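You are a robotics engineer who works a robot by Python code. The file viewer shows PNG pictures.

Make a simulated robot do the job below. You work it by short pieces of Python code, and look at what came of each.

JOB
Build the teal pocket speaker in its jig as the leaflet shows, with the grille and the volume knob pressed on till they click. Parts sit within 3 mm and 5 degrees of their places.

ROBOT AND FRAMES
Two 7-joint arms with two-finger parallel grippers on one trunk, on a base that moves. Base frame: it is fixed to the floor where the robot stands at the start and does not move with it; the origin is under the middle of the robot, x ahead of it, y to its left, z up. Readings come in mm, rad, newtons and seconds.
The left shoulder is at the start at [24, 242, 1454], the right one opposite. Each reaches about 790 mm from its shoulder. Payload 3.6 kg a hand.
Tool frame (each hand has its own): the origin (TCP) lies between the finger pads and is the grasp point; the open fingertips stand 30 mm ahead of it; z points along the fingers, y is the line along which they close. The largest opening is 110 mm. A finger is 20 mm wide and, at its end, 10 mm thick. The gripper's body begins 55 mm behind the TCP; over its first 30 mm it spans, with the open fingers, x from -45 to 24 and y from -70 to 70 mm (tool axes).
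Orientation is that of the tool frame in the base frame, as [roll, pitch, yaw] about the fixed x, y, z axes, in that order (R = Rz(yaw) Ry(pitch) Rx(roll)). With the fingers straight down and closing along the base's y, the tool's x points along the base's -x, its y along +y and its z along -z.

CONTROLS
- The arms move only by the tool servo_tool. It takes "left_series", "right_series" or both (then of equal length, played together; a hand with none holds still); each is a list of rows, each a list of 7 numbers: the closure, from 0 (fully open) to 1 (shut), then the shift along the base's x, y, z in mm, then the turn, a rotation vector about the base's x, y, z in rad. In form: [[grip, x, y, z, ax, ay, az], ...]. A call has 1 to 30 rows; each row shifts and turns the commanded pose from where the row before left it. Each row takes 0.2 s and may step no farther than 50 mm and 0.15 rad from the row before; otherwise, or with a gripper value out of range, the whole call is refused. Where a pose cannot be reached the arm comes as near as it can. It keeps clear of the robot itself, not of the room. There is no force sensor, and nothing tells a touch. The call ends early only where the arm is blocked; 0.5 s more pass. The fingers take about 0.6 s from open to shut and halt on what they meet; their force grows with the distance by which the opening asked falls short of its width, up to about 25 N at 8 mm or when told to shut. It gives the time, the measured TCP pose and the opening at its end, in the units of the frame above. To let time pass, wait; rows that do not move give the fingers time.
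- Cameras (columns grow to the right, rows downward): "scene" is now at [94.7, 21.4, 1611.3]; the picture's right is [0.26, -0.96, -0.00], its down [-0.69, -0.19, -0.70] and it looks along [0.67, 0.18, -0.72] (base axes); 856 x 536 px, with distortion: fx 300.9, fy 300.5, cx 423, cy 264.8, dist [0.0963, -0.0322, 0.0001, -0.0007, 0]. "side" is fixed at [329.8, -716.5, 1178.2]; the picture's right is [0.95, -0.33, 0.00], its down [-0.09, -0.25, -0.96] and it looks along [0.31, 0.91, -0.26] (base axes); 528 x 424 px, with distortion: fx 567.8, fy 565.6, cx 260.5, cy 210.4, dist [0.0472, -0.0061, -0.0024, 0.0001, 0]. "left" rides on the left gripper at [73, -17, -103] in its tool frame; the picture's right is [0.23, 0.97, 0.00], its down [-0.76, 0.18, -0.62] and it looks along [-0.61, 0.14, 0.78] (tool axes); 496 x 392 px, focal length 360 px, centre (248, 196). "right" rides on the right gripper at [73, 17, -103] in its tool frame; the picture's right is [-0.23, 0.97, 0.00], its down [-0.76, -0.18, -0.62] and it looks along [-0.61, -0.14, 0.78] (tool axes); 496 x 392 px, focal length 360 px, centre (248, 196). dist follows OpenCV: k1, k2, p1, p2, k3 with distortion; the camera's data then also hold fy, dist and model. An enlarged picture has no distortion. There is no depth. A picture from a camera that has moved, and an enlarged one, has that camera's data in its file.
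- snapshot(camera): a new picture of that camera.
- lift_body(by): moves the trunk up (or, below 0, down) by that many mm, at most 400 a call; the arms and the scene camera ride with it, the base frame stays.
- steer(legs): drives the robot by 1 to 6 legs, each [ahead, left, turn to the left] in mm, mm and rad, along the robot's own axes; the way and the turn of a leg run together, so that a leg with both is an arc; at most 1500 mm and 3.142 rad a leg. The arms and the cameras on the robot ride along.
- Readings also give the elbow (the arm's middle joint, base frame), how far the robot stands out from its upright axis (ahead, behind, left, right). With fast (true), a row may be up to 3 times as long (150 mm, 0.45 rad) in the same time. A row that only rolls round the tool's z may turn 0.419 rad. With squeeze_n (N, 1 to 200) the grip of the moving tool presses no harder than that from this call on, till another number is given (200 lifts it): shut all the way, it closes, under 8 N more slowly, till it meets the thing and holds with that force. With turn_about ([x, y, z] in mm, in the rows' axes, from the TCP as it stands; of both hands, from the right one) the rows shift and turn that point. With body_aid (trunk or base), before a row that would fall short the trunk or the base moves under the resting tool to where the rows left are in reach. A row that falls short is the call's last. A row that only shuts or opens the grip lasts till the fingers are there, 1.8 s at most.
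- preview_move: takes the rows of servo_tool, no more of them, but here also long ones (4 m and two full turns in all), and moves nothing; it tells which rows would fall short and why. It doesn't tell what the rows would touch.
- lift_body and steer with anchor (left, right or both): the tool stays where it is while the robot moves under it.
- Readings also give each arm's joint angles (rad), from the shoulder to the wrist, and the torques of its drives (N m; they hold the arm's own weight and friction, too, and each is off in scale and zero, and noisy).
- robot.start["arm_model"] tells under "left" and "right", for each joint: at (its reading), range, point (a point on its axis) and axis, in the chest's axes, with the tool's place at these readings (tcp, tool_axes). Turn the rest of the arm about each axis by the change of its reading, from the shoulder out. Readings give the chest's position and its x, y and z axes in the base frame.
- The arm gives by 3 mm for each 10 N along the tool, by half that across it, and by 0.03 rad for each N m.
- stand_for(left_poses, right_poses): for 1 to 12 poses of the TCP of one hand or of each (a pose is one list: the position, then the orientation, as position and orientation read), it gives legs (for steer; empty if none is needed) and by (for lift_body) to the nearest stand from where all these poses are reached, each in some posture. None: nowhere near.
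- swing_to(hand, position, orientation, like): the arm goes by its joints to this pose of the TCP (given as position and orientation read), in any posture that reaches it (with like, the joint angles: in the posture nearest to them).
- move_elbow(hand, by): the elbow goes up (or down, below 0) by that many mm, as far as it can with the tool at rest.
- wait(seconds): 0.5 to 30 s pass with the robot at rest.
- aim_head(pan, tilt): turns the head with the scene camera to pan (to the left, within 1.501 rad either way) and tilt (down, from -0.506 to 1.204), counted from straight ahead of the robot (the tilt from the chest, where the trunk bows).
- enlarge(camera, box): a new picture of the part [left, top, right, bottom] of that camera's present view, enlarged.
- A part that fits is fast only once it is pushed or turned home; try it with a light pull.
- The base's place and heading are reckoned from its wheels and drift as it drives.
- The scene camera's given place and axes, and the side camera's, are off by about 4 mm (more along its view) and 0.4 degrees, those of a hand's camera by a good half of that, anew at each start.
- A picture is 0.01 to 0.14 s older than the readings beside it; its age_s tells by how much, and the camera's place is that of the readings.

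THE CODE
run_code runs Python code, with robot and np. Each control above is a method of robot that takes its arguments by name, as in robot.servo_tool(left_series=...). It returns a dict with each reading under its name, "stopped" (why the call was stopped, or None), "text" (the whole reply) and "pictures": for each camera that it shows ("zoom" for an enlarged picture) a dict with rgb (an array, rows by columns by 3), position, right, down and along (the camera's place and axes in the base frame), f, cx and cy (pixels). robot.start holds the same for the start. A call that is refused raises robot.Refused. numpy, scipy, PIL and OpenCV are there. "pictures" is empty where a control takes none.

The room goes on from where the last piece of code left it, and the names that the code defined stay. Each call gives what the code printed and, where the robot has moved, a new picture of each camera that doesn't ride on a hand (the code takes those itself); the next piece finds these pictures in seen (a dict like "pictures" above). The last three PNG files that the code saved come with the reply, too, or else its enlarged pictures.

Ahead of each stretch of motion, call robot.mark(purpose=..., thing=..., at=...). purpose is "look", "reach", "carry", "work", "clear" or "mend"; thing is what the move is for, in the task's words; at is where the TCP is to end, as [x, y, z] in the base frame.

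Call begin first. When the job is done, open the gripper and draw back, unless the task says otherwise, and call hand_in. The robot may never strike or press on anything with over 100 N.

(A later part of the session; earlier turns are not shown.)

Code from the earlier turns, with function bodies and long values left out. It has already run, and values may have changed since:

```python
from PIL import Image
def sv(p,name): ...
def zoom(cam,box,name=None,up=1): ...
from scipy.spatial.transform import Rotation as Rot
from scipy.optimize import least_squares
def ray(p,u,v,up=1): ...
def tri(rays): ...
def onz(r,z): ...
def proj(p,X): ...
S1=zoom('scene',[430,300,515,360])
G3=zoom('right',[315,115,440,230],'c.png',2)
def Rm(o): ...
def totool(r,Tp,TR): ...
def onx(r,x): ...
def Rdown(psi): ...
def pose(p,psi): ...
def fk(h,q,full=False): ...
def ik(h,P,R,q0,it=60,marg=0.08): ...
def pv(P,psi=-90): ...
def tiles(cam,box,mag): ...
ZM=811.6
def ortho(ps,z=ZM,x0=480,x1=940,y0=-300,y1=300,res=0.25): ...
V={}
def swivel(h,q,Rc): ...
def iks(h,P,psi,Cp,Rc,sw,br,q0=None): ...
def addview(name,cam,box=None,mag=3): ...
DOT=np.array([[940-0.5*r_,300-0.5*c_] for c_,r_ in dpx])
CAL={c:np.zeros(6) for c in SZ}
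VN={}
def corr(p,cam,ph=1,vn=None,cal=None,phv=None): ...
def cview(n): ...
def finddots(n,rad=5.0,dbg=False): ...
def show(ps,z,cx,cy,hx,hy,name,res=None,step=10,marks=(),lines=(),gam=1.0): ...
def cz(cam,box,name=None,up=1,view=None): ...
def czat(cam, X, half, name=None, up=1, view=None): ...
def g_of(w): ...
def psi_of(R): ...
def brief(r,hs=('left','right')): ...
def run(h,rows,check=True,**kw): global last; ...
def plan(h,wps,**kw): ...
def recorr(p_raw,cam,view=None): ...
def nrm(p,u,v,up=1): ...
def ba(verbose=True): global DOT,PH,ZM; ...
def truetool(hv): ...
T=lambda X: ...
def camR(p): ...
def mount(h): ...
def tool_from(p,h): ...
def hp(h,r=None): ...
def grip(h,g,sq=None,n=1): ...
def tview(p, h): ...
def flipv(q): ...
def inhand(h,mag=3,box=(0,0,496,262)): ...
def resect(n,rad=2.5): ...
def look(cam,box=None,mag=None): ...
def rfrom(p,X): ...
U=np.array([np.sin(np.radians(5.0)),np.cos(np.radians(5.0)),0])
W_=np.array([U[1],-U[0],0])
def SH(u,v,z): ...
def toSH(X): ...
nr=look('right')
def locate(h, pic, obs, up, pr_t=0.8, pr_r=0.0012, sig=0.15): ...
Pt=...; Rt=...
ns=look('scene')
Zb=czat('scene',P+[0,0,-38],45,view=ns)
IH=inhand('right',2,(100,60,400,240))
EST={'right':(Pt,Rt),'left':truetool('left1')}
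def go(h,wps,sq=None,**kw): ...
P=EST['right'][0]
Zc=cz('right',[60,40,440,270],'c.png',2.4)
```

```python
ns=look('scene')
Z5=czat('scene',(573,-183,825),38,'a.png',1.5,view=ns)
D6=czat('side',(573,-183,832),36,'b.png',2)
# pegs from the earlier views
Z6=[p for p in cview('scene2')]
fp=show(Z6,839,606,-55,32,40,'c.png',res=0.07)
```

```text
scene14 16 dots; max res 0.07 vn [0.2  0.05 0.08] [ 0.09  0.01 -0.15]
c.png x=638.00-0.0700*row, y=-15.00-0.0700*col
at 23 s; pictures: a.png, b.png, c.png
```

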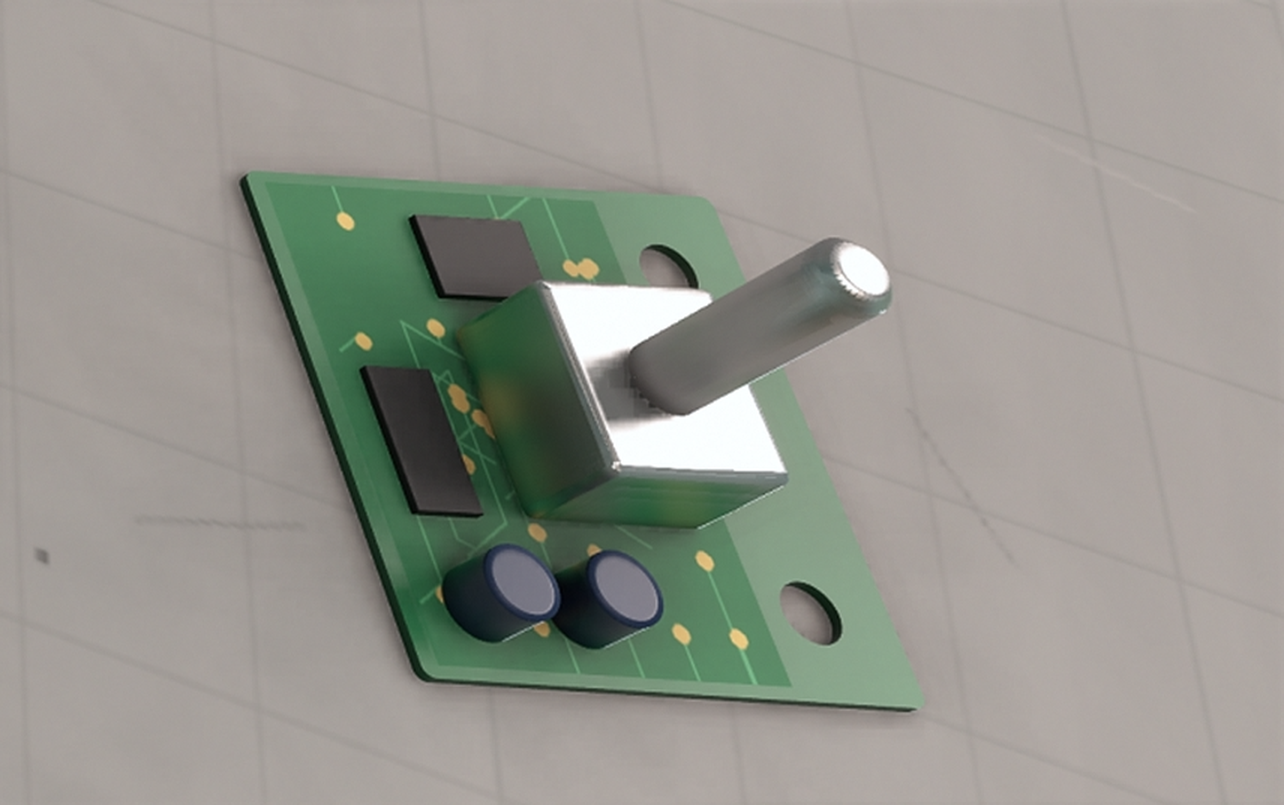

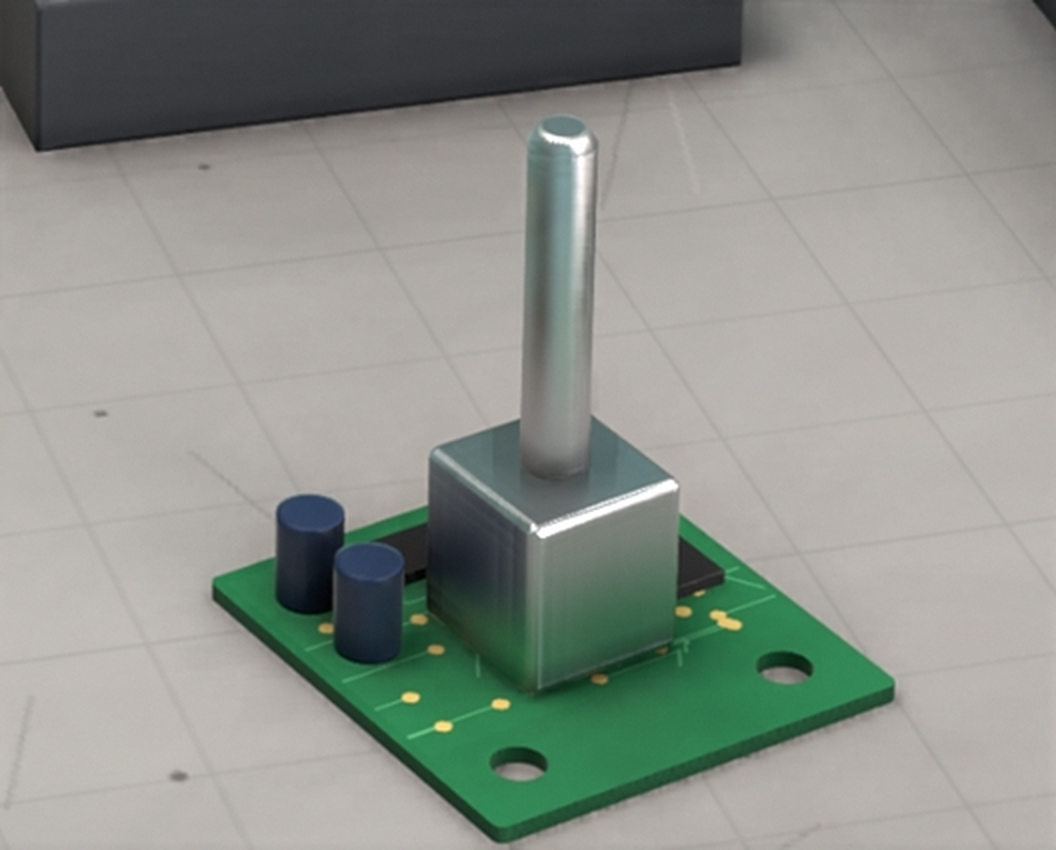

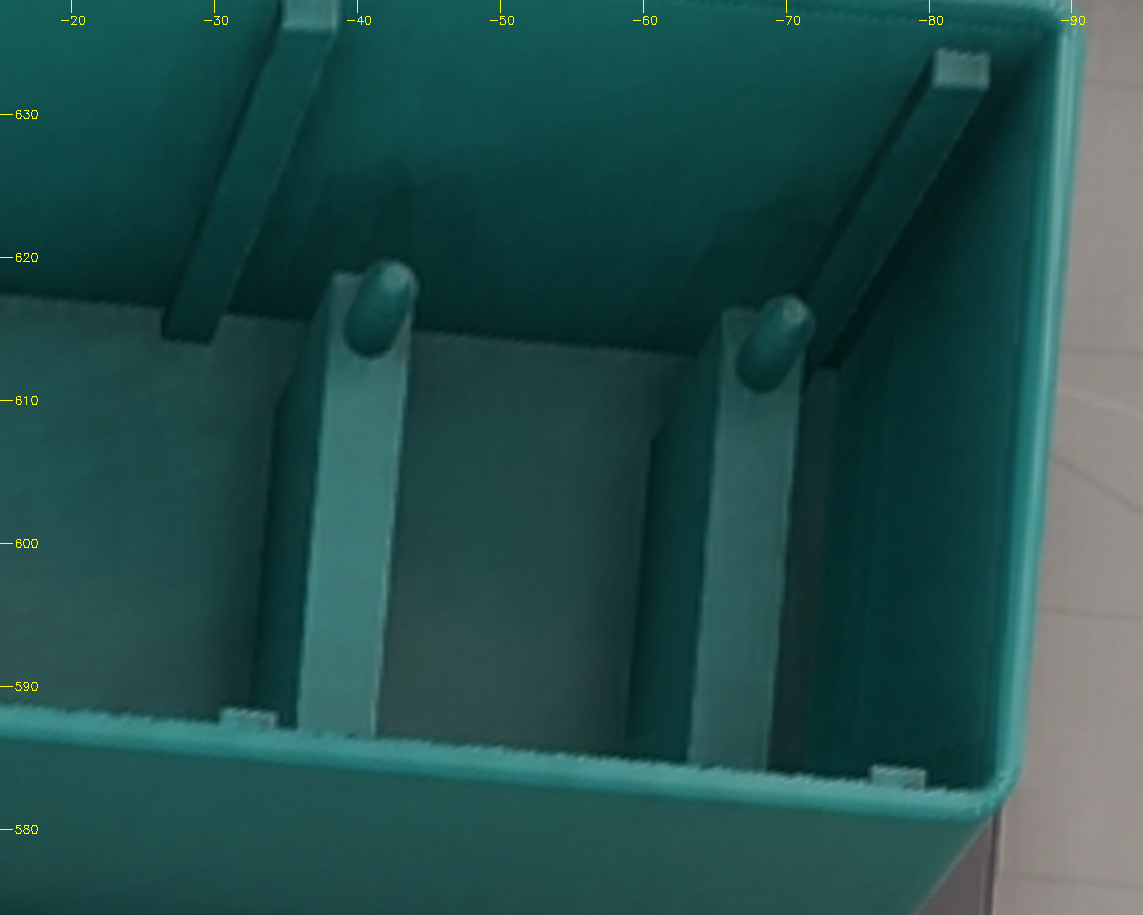

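```python
bp={'h near':[(Z5,811,613,1.5),(D6,519,763,2)],'h far':[(Z5,668,272,1.5),(D6,784,667,2)],'shaft top':[(Z5,862,268,1.5),(D6,564,127,2)],
'cube a':[(Z5,787,476,1.5),(D6,537,527,2)],'cube b':[(Z5,615,467,1.5),(D6,430,452,2)],'cap1':[(Z5,624,589,1.5),(D6,369,561,2)],'cap2':[(Z5,521,583,1.5),(D6,310,511,2)],
'c hn':[(Z5,926,708,1.5),(D6,498,830,2)],'c cap':[(Z5,424,677,1.5),(D6,209,580,2)],'c hf':[(Z5,713,197,1.5),(D6,898,681,2)]}
BP={}
for k,v in bp.items(): BP[k],e=tri([ray(*a) for a in v]);print(k,BP[k],'h %.2f'%(BP[k][2]-ZM),e)
d=BP['h far']-BP['h near'];ang=np.degrees(np.arctan2(d[1],d[0]));print('hole line',ang,np.linalg.norm(d))
a_=d/np.linalg.norm(d);a_[2]=0;n_=np.array([a_[1],-a_[0],0])
for k in BP: q=BP[k]-BP['shaft top'];print(k,'a %.2f n %.2f'%(q@a_,q@n_))
pz=Z6[0]
def vert(p,foot,top):
    F=foot;o,d=rfrom(p,top);t=((F-o)[:2]@d[:2])/(d[:2]@d[:2]);X=o+t*d;return X,np.linalg.norm((X-F)[:2])
for ft_,tp in (((277,404),(333,274)),((652,440),(725,310))):
    F=onz(rfrom(pz,fp(*ft_)),814.0);print('rail',F,vert(pz,F,fp(*tp)))
G3c=corr(G3,'right',0,VN['right0']);S1c=corr(S1,'scene',0,VN['scene0'])
print('tips',tri([rfrom(pz,fp(395,273)),ray(G3c,447,574,2),ray(S1c,897,412,1.5)]),tri([rfrom(pz,fp(793,307)),ray(G3c,289,592,2),ray(S1c,1025,451,1.5)]))
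for z in (832,833,834,835): print(z,toSH(onz(rfrom(pz,fp(370,330)),z)),toSH(onz(rfrom(pz,fp(763,365)),z)))
```

```text
h near [ 564.3  -200.33  812.39] h 1.60 [0.0, 0.0]
h far [ 591.66 -194.44  812.36] h 1.57 [0.0, 0.0]
shaft top [ 575.04 -182.8   860.7 ] h 49.91 [0.1, 0.1]
cube a [ 569.34 -191.56  828.59] h 17.80 [0.1, 0.1]
cube b [ 565.96 -177.01  828.28] h 17.49 [0.2, 0.2]
cap1 [ 558.95 -179.91  820.63] h 9.84 [0.1, 0.1]
cap2 [ 557.05 -171.08  820.74] h 9.95 [0.1, 0.1]
c hn [ 558.9  -208.43  812.25] h 1.46 [0.0, 0.0]
c cap [ 549.9  -165.61  812.22] h 1.43 [0.1, 0.1]
c hf [ 599.79 -199.97  812.69] h 1.90 [0.1, 0.1]
hole line 12.147890658137827 27.993034452067718
h near a -14.20 n 14.88
h far a 13.80 n 14.88
shaft top a 0.00 n 0.00
cube a a -7.42 n 7.36
cube b a -7.66 n -7.57
cap1 a -15.12 n -6.21
cap2 a -15.12 n -15.24
c hn a -21.18 n 21.67
c cap a -20.96 n -22.09
c hf a 20.58 n 22.00
rail [622.44 -39.88 814.  ] (array([622.44, -39.87, 832.18]), np.float64(0.007589357277843454))
rail [619.77 -67.7  814.  ] (array([619.77, -67.7 , 832.39]), np.float64(0.005748775838591819))
tips (array([618.66, -42.48, 838.84]), [0.3, 0.1, 0.2]) (array([616.14, -70.32, 838.95]), [0.4, 0.1, 0.3])
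832 [ 11.53 619.9  832.  ] [-16.56 619.86 832.  ]
833 [ 11.71 619.36 833.  ] [-16.3  619.32 833.  ]
834 [ 11.9  618.82 834.  ] [-16.05 618.78 834.  ]
835 [ 12.09 618.28 835.  ] [-15.79 618.24 835.  ]
at 23 s; pictures: none, as the robot has not moved
```

```python
robot.mark(purpose='clear',thing='the battery',at=[609,30,905])
grip('right',g_of(76))
robot.mark(purpose='reach',thing='the circuit board',at=[575,-182.8,852.5])
P=EST['right'][0]
EST['right']=(P+[-0.4,0,0.2],Rdown(-4.9))
go('right',[((P[0],P[1],925),None,None,25),((575.0,-182.75,925),-77.85,g_of(30)),((575.0,-182.75,853.0),None,None,16)],blend=30)
nr=look('right');ns=look('scene')
P=EST['right'][0]
Za=czat('side',P+[0,0,-25],35,'a.png',2)
Zb=czat('scene',(608,20,830),55,'b.png',1.5,view=ns)
Zc=cz('right',[120,60,380,240],'c.png',2.4,view=nr)
```

```text
t 23.9 stopped None []
right [607.96  29.86 857.08] psi -4.33 tilt [0.09 0.06] w 76.2 q [ 1.8   0.25 -1.73  1.94 -2.15  1.7  -1.89] tq [14.31  0.38  7.79  0.33  0.21  0.18  0.09] elb [611.2, -254.3, 1090.3]
19 rows
t 28.1 stopped None []
right [ 575.22 -182.83  852.53] psi -77.37 tilt [-0.34 -0.1 ] w 30.0 q [ 1.65  1.02 -1.63  2.38 -2.33  1.81 -1.  ] tq [10.8   1.19  6.37  1.33  0.13  0.08  0.07] elb [489.3, -454.6, 1068.1]
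 aim [ 575.   -182.75  853.  ] SH [-131.94  588.74  853.  ] | cam-aim [ 0.22 -0.08 -0.47] read-aim [ 0.   -0.15  0.3 ] rot [-0.1   0.34  0.48]
right15 1 dots; max res 0.00 vn [-0.12  0.04 -0.02] [-0.03 -0.12 -0.03]
  true tool [ 575.08 -182.85  852.58] psi -77.37 tilt [-0.35 -0.1 ]  given [ 575.22 -182.83  852.53]
scene16 20 dots; max res 0.08 vn [0.25 0.11 0.05] [ 0.22 -0.01 -0.11]
at 28 s; pictures: scene, side, a.png, b.png, c.png
```

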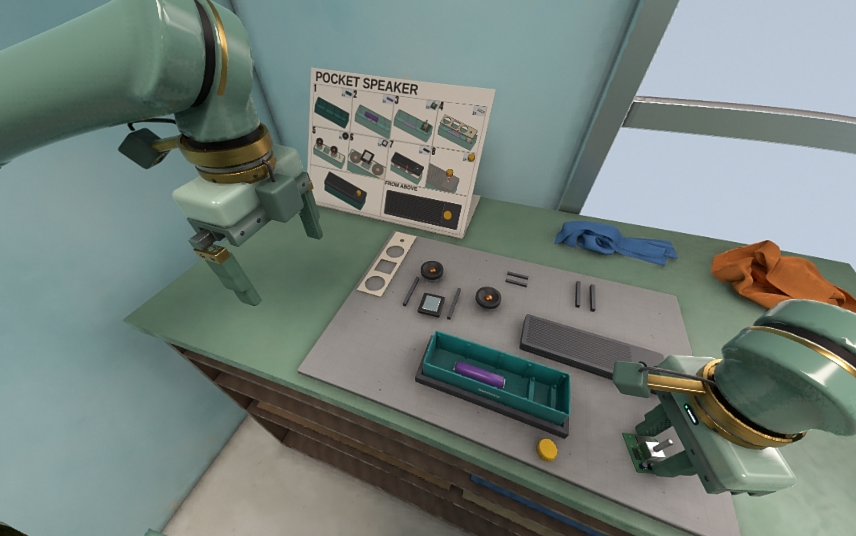

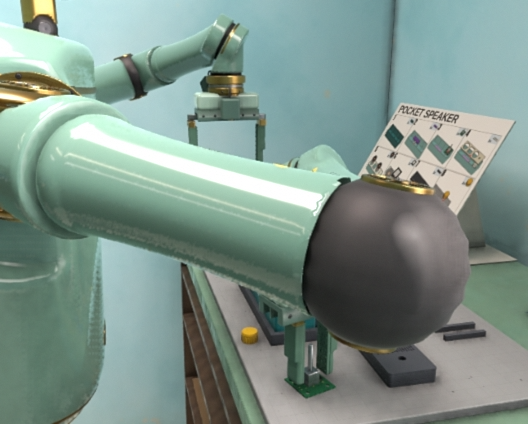

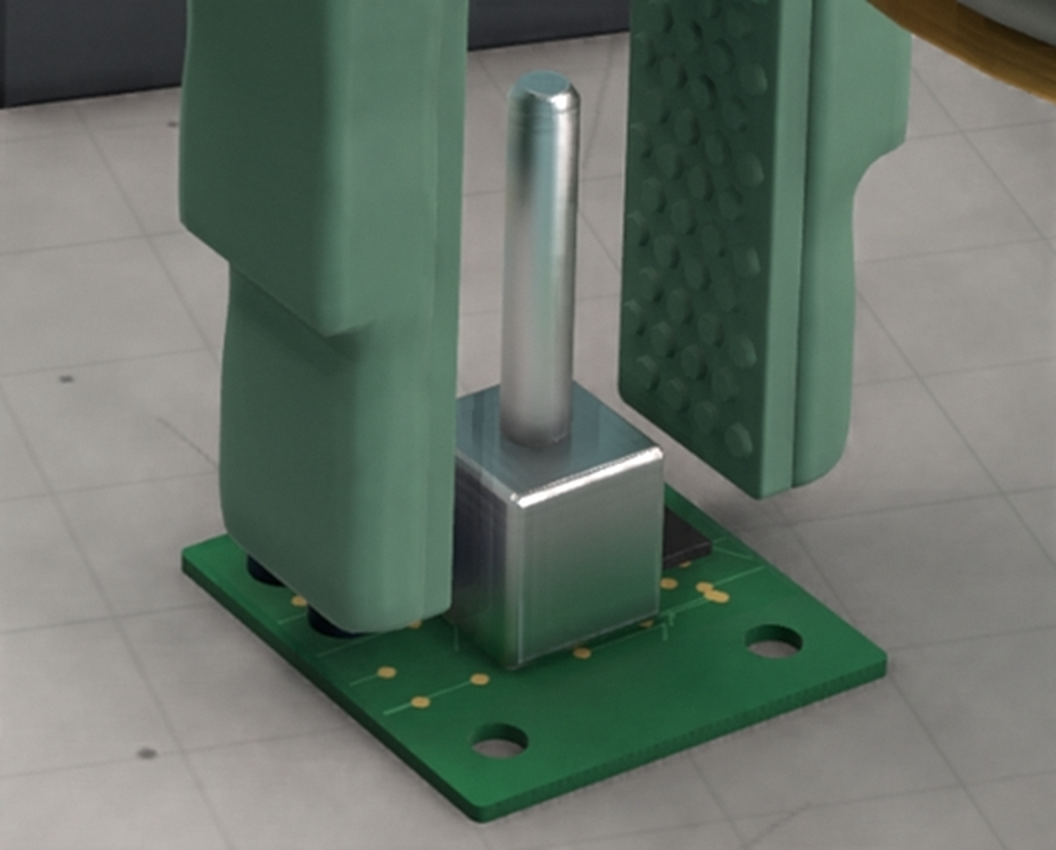

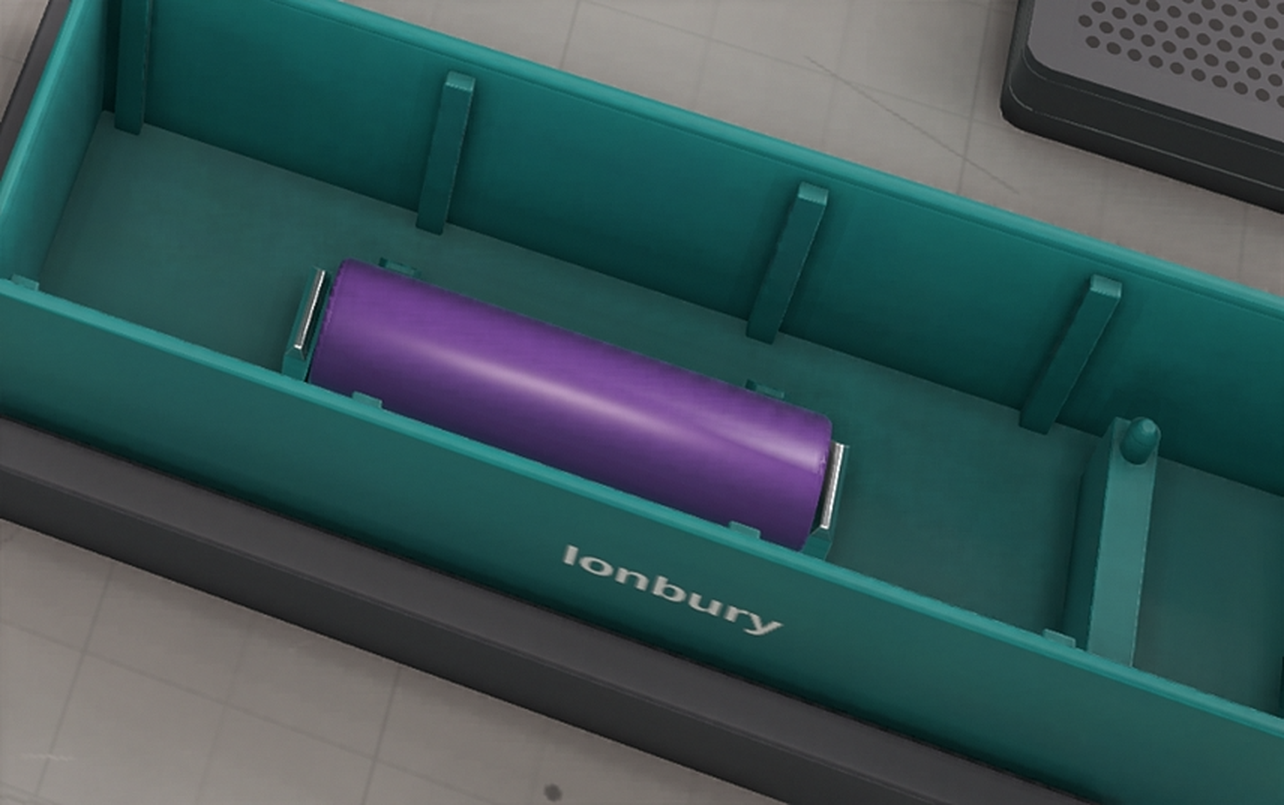

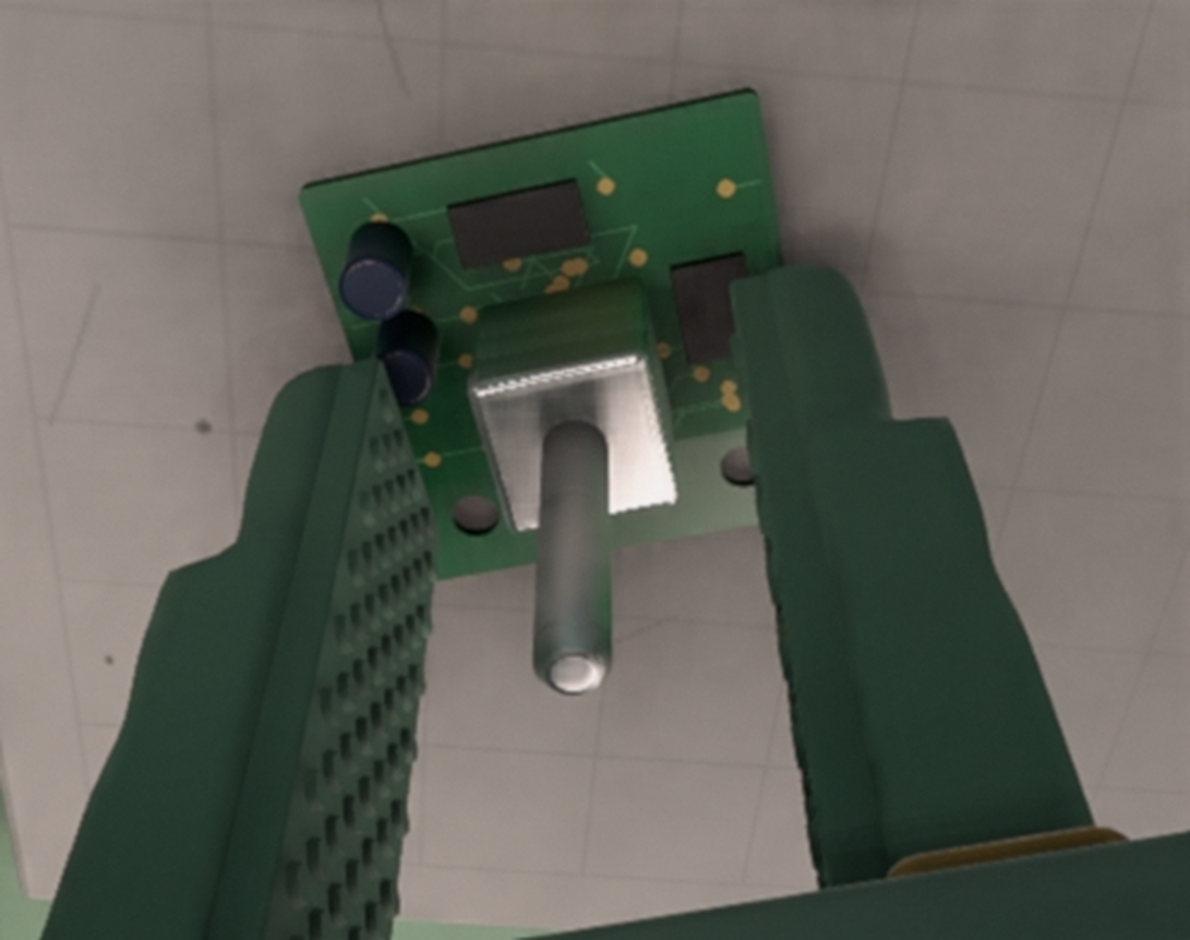

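```python
Pt,Rt=locate('right',Zc,[(475,514,BP['h near']),(574,674,BP['shaft top']),(375,288,BP['cap2']),(741,466,BP['h far']),(203,427,[*DOT[21],ZM]),(109,660,[*DOT[22],ZM])],2.4)
print(Pt,Pt[2]-30-ZM)
for t_,uv in (((-9.65,15.8,30),(760,498)),((9.65,15.8,30),(619,397)),((-9.65,-15.8,30),(450,610))):
    X=Pt+Rt@np.array(t_);o,d=ray(Za,*uv,2);print(X,(proj(Za,X)[0]+.5)*2-.5,uv,'miss',(o+d*((X-o)@d))-X)
```

```text
res [-0.    0.29 -0.07 -0.11 -0.29  0.03  0.25  0.04  0.07 -0.1   0.04 -0.14] 
 tool SH [-132.01  588.83  852.93] psi -77.36 tilt [-0.31 -0.11] given SH [-132.    588.96  852.53]
[ 575.08 -182.83  852.93] 12.13729464943924
[ 592.45 -188.84  822.85] [756.14 492.45] (760, 498) miss [ 0.2  -0.35 -0.36]
[ 588.23 -170.01  822.83] [615.94 388.11] (619, 397) miss [ 0.1  -0.45 -0.62]
[ 561.62 -195.76  823.02] [448.36 600.95] (450, 610) miss [-0.01 -0.4  -0.59]
at 28 s; pictures: none, as the robot has not moved
```

```python
EST['right']=(Pt+[0,0,-0.3],Rt)
r=grip('right',1.0,20)
if 12<r['right_gripper_width']<17:
    robot.mark(purpose='carry',thing='the circuit board',at=list(SH(-2.4,604.95,874)))
    P=EST['right'][0]
    go('right',[((P[0],P[1],925),None,None,25),(SH(-2.4,604.95,925),-4.7,None),(SH(-2.4,604.95,886),None,None,12)],blend=18)
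    P=EST['right'][0];ns=look('scene')
    Za=czat('side',P+[0,0,-20],35,'a.png',2)
    Zb=czat('scene',P+[0,0,-35],35,'b.png',1.5,view=ns)
    Zc=cz('right',[100,40,420,260],'c.png',2.4)
```

```text
t 29.1 stopped None []
right [ 574.67 -182.51  853.46] psi -77.71 tilt [0.22 0.03] w 15.0 q [ 1.65  1.02 -1.63  2.38 -2.33  1.81 -0.99] tq [9.79 0.49 5.93 1.27 0.22 0.04 0.1 ] elb [487.1, -458.8, 1071.0]
17 rows
t 32.9 stopped None []
right [602.66 -55.83 885.4 ] psi -5.04 tilt [0.19 0.33] w 15.0 q [ 1.85  0.54 -1.7   2.16 -2.14  1.75 -1.98] tq [13.18  0.49  6.87 -0.08  0.21  0.1   0.02] elb [579.7, -344.7, 1109.4]
 aim [602.44 -55.12 886.  ] SH [ -2.4  604.95 886.  ] | cam-aim [ 0.22 -0.71 -0.6 ] read-aim [-0.14  0.42  0.  ] rot [ 0.33 -0.19 -0.34]
scene17 20 dots; max res 0.07 vn [ 0.18 -0.03  0.23] [ 0.02 -0.04 -0.17]
at 33 s; pictures: scene, side, a.png, b.png, c.png
```

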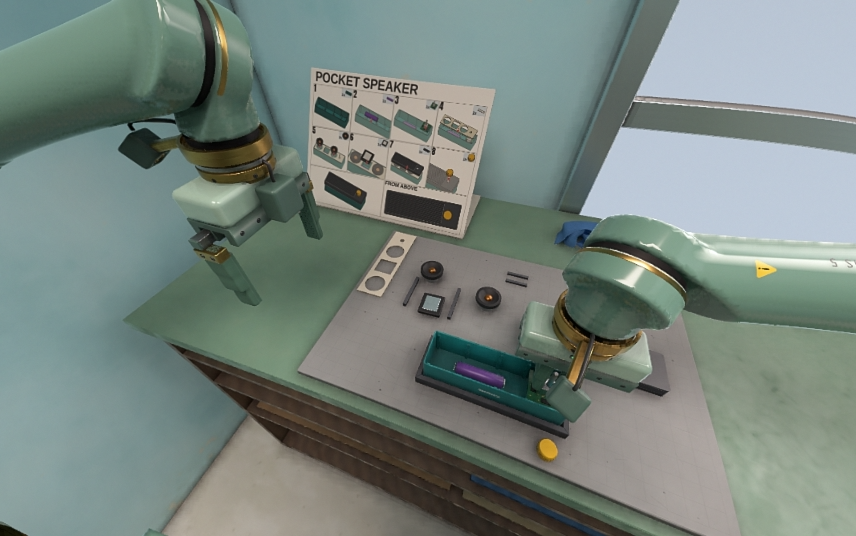

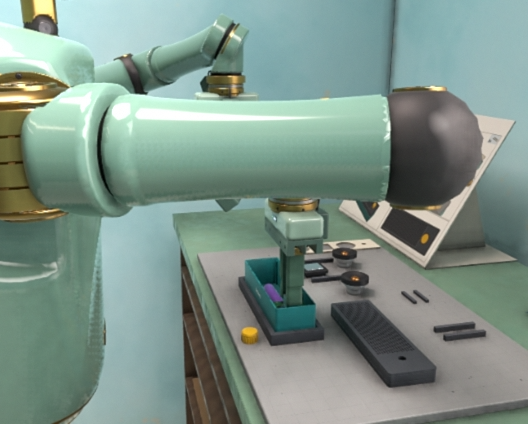

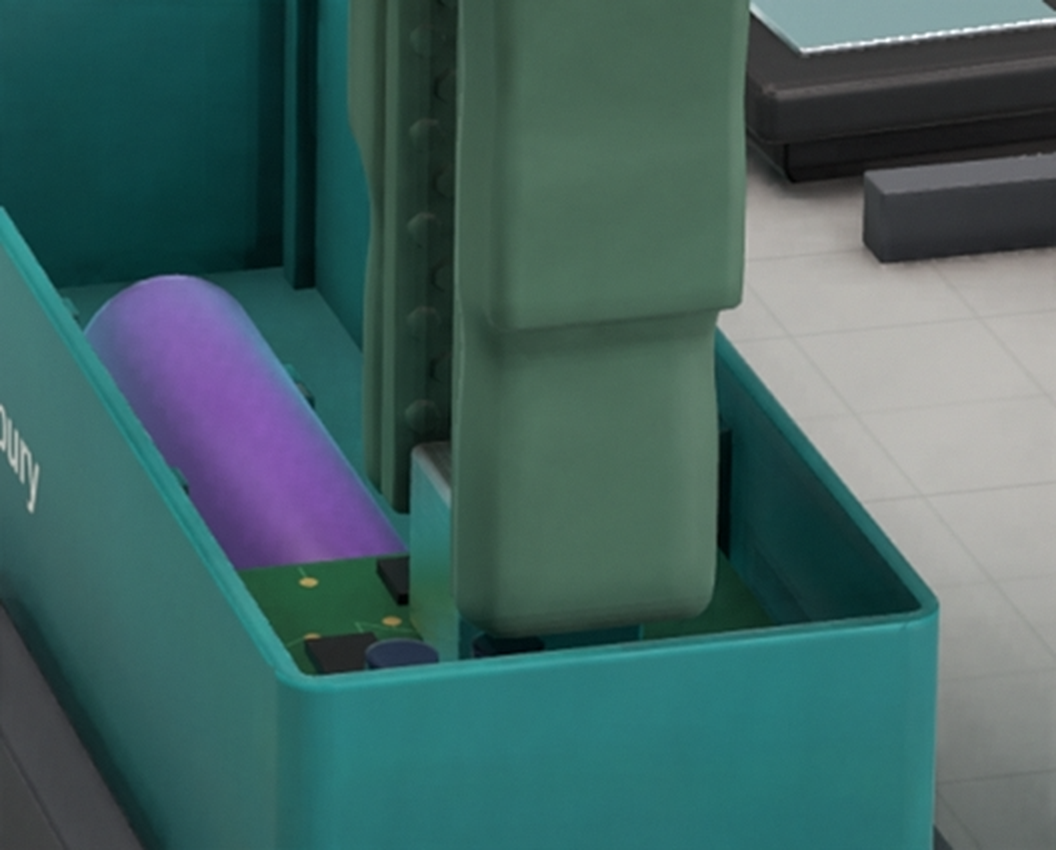

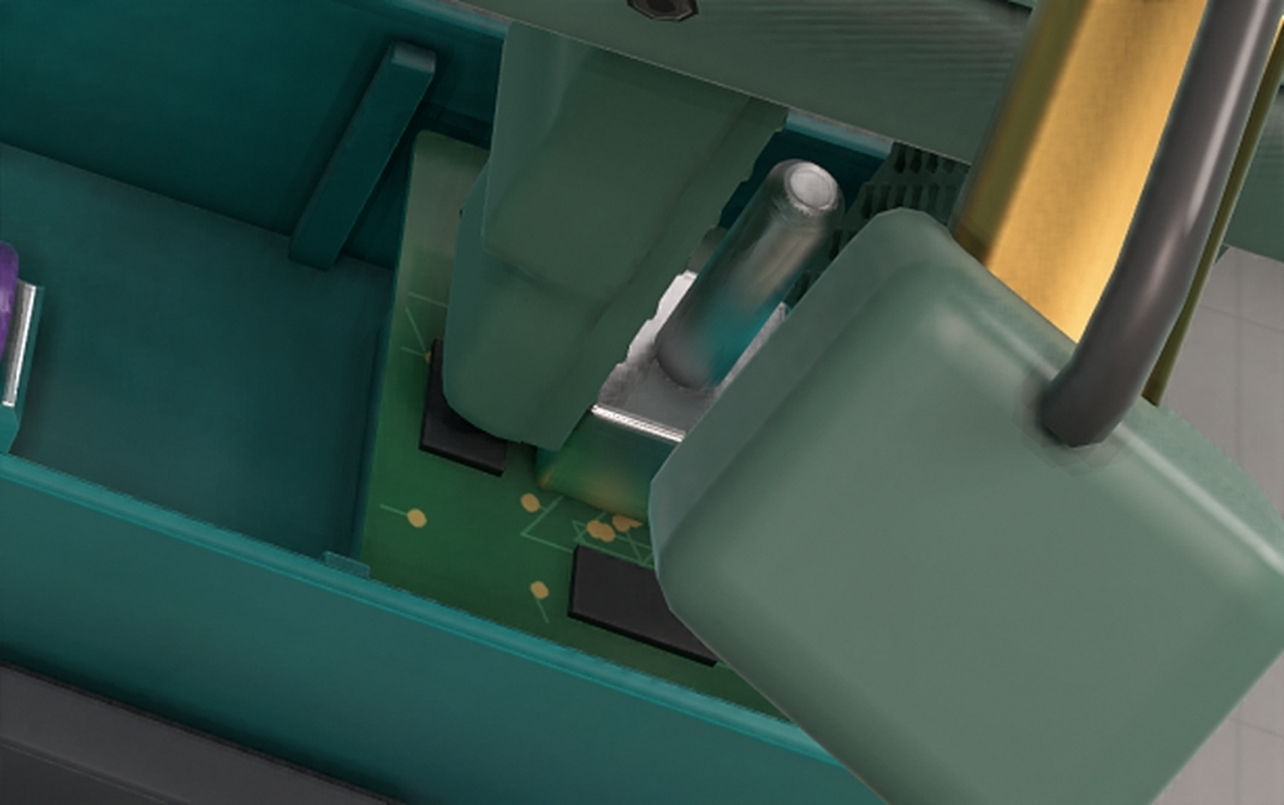

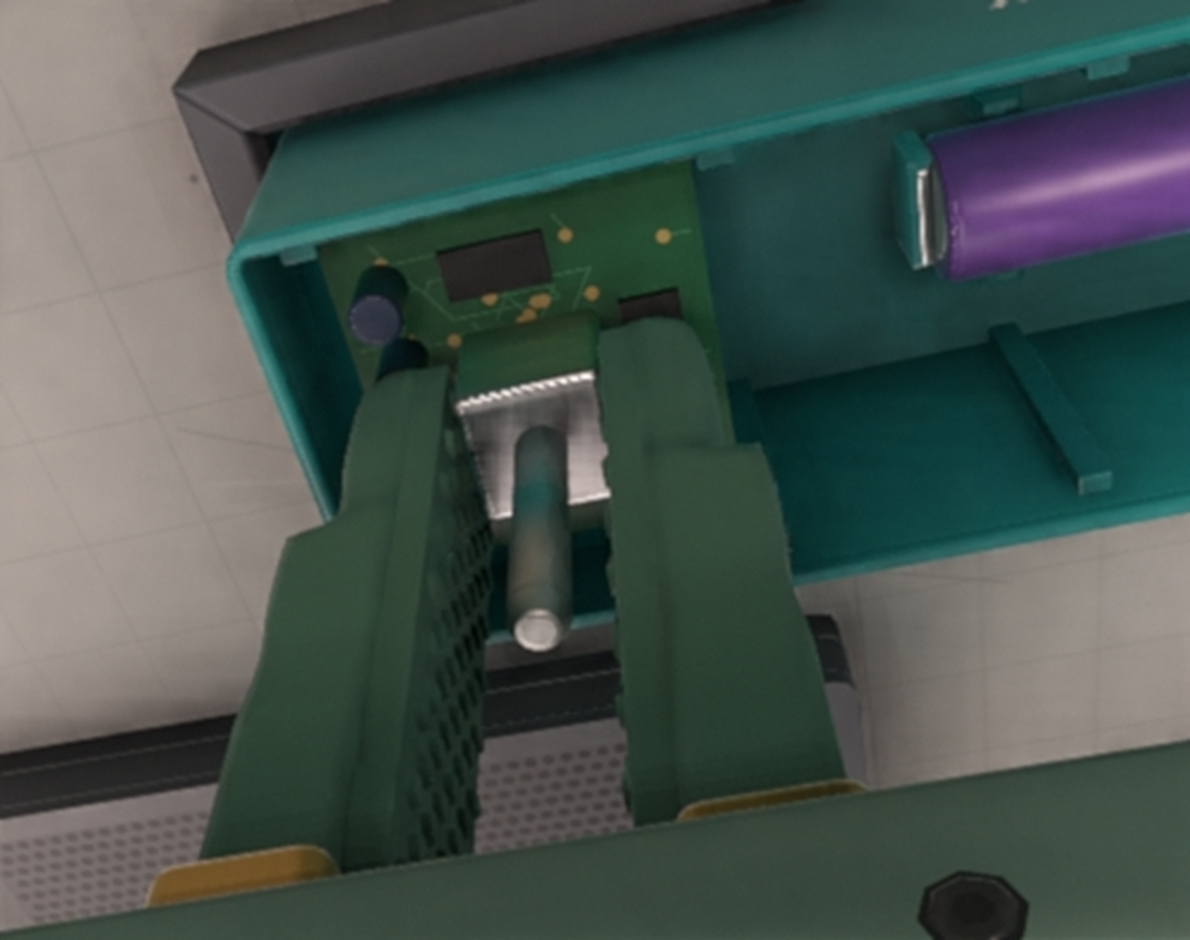

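```python
Pt,Rt=locate('right',Zc,[(925,267,SH(47.35,610.9,825.35)),(920,167,SH(47.4,598.7,825.35)),(1079,479,SH(57.7,627.8,854.5)),(993,329,SH(57.7,627.8,814.0)),(193,178,[*DOT[23],ZM])],2.4)
def withtool(p,h,Pt,Rt):
    q=tview(p,h);q['position']=Pt+Rt@q['position']
    for k in('right','down','along'): q[k]=Rt@q[k]
    return q
Zh=withtool(Zc,'right',Pt,Rt)
ref=[onz(ray(Z5,*uv,1.5),812.38) for uv in ((345,221),(363,341),(435,328))]+[BP['shaft top'],BP['cap2']]
obs=[[(Zb,416,518,1.5),(Za,308,582,2),(Zh,663,236,2.4)],[(Zb,539,590,1.5),(Za,312,637,2),(Zh,565,235,2.4)],[(Zb,530,503,1.5),(Za,392,622,2),(Zh,591,293,2.4)],[(Zb,812,186,1.5),(Zh,538,630,2.4)],[(Za,401,655,2),(Zh,376,319,2.4)]]
cur=[]
for o in obs:
    X,e=tri([ray(*a) for a in o]);cur.append(X);print(toSH(X),e)
def kabsch(A,B):
    A=np.array(A);B=np.array(B);a=A.mean(0);b=B.mean(0);R=Rot.align_vectors(B-b,A-a)[0].as_matrix();print('fit',np.linalg.norm((A-a)@R.T+b-B,axis=1));return lambda X:R@(np.array(X)-a)+b,R
Tf,Rb=kabsch(ref,cur)
for k in ('h near','h far','shaft top'): print(k,toSH(Tf(BP[k])))
print(Rot.from_matrix(Rb).as_euler('zyx',degrees=True))
```

```text
res [ 0.24 -0.3   0.22  0.55  0.2   0.01 -0.53 -0.14 -0.08 -0.1 ] 
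 tool SH [ -2.28 605.75 885.88] psi -5.09 tilt [0.17 0.31] given SH [ -3.09 605.23 885.4 ]
[ 14.99 590.71 846.53] [0.1, 0.1, 0.1]
[  4.54 588.14 846.47] [0.1, 0.1, 0.2]
[  5.93 595.46 846.37] [0.1, 0.0, 0.1]
[ -2.48 604.65 894.47] [0.2, 0.2]
[-16.67 589.6  854.24] [0.1, 0.1]
fit [0.09 0.16 0.16 0.1  0.31]
h near [-15.84 619.67 846.05]
h far [ 12.15 619.62 846.49]
shaft top [ -2.49 604.68 894.56]
[72.96 -0.18  0.95]
at 33 s; pictures: none, as the robot has not moved
```

```python
EST['right']=(Pt,Rt)
P=Pt+SH(-0.55,0.2,0)
go('right',[(P+[0,0,-4],None,None,4),(P+[0,0,-12.2],None,None,3)])
P=EST['right'][0];ns=look('scene')
Za=czat('side',P+[0,0,-15],35,'a.png',2)
Zb=czat('scene',P+[0,0,-35],35,'b.png',1.5,view=ns)
Zc=cz('right',[100,40,420,260],'c.png',2.4)
```

```text
4 rows
t 33.9 stopped None []
right [602.54 -55.73 875.61] psi -5.10 tilt [0.19 0.32] w 15.0 q [ 1.83  0.54 -1.72  2.15 -2.17  1.73 -1.97] tq [12.74 -0.44  5.88  0.6   0.39  0.33  0.02] elb [585.4, -343.8, 1102.3]
 aim [603.4  -55.64 873.68] SH [ -2.83 605.95 873.68] | cam-aim [-0.86 -0.09  1.93] read-aim [-1.6   0.34  1.42] rot [ 0.01 -0.02 -0.01]
scene18 18 dots; max res 0.07 vn [ 0.37 -0.    0.42] [-0.01 -0.03 -0.06]
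at 34 s; pictures: scene, side, a.png, b.png, c.png
```

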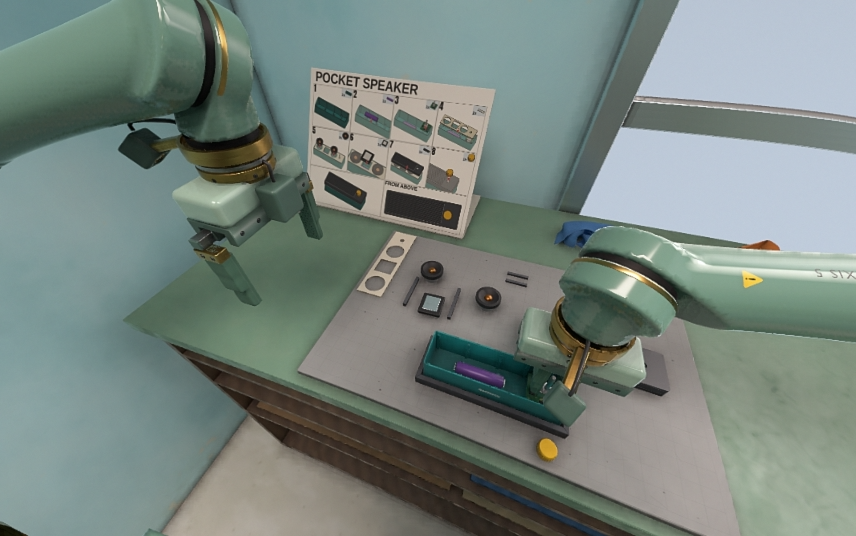

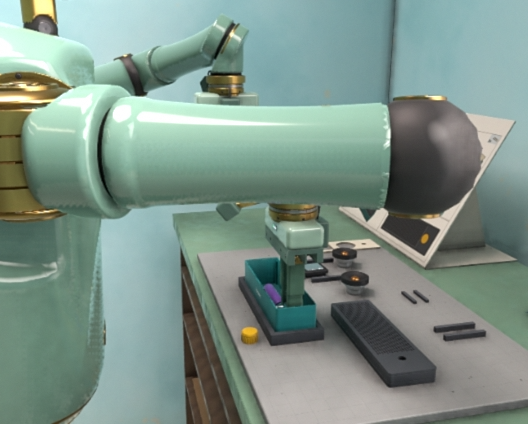

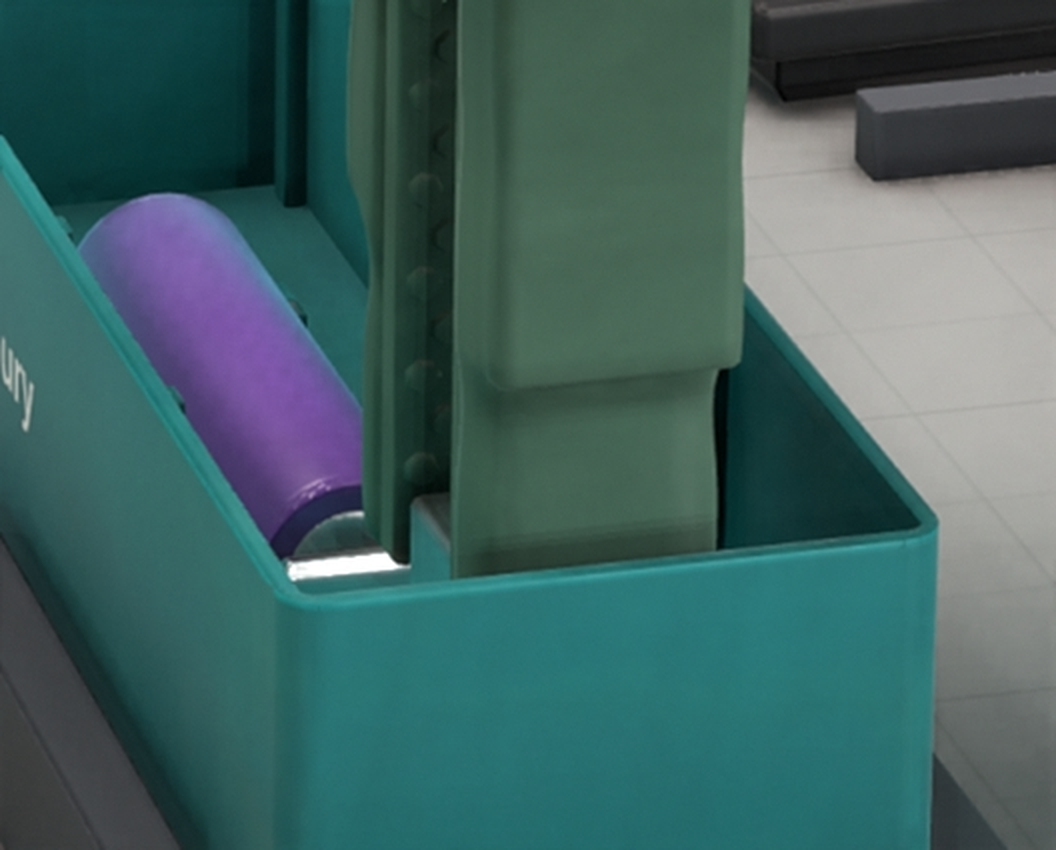

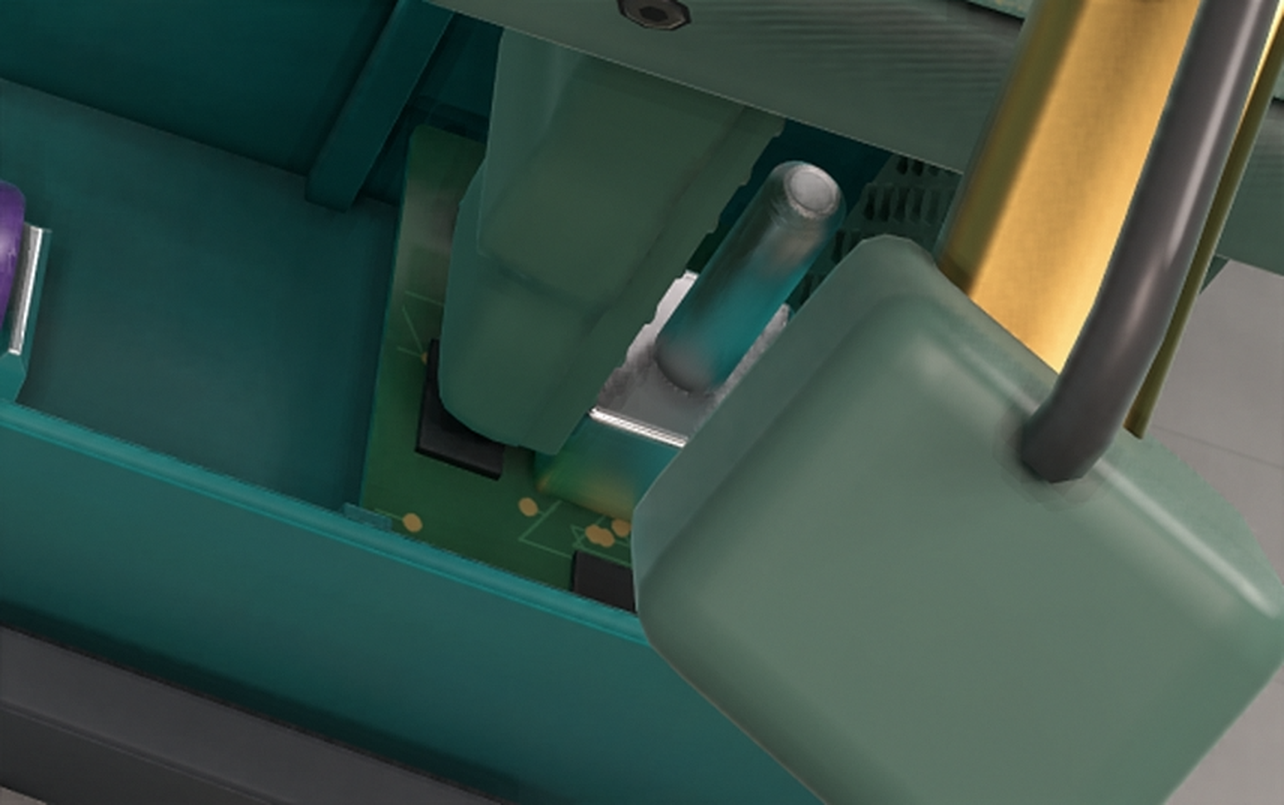

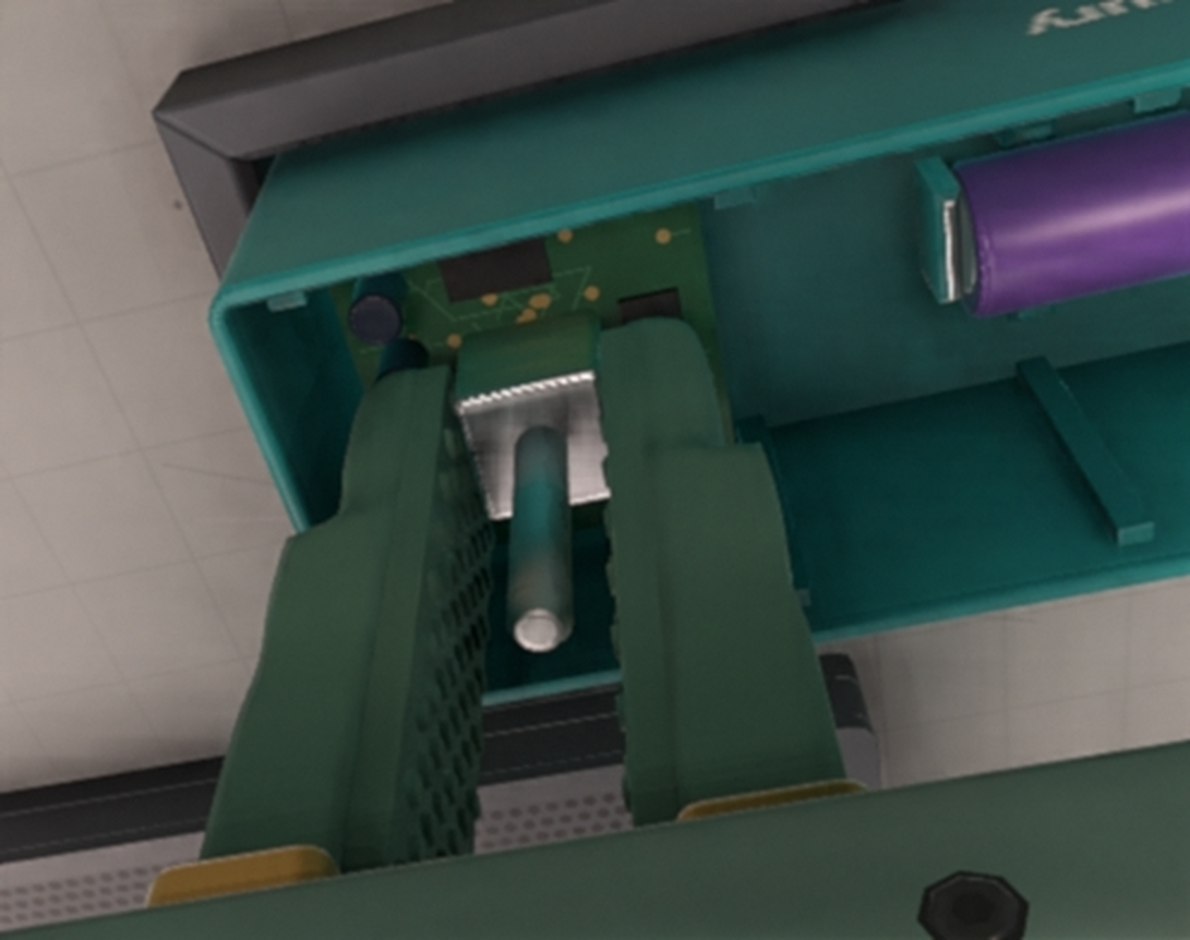

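```python
Pt,Rt=locate('right',Zc,[(951,301,SH(47.35,610.9,825.35)),(946,199,SH(47.4,598.7,825.35)),(1118,531,SH(57.7,627.8,854.5)),(1020,362,SH(57.7,627.8,814.0)),(178,205,[*DOT[23],ZM])],2.4)
Zh=withtool(Zc,'right',Pt,Rt)
for o in [[(Zb,413,522,1.5),(Zh,663,236,2.4)],[(Zb,528,507,1.5),(Zh,591,293,2.4)],[(Zb,811,188,1.5),(Zh,538,630,2.4)],[(Zb,590,412,1.5),(Za,411,503,2),(Zh,594,374,2.4)]]:
    X,e=tri([ray(*a) for a in o]);print(toSH(X),e)
print('cube corner expected z',832.3+17.6)
```

```text
res [ 0.23 -0.26  0.31  0.33  0.06 -0.13 -0.54 -0.   -0.04  0.06] 
 tool SH [ -2.81 606.03 874.57] psi -5.11 tilt [0.18 0.27] given SH [ -3.   605.11 875.61]
[ 14.55 590.48 836.96] [0.1, 0.1]
[  5.57 595.23 836.59] [0.1, 0.1]
[ -3.37 606.34 881.3 ] [0.2, 0.2]
[  4.66 597.83 850.41] [0.4, 0.5, 0.2]
cube corner expected z 849.9
at 34 s; pictures: none, as the robot has not moved
```

```python
Z7=czat('scene',(805,240,815),80,view=ns)
D7=czat('side',(805,240,815),50,'b.png',2.4)
fz=show([Z7],ZM+3.6,807,240,105,50,'a.png',res=0.15)
```

```text
a.png x=912.00-0.1500*row, y=290.00-0.1500*col
at 34 s; pictures: b.png, a.png
```

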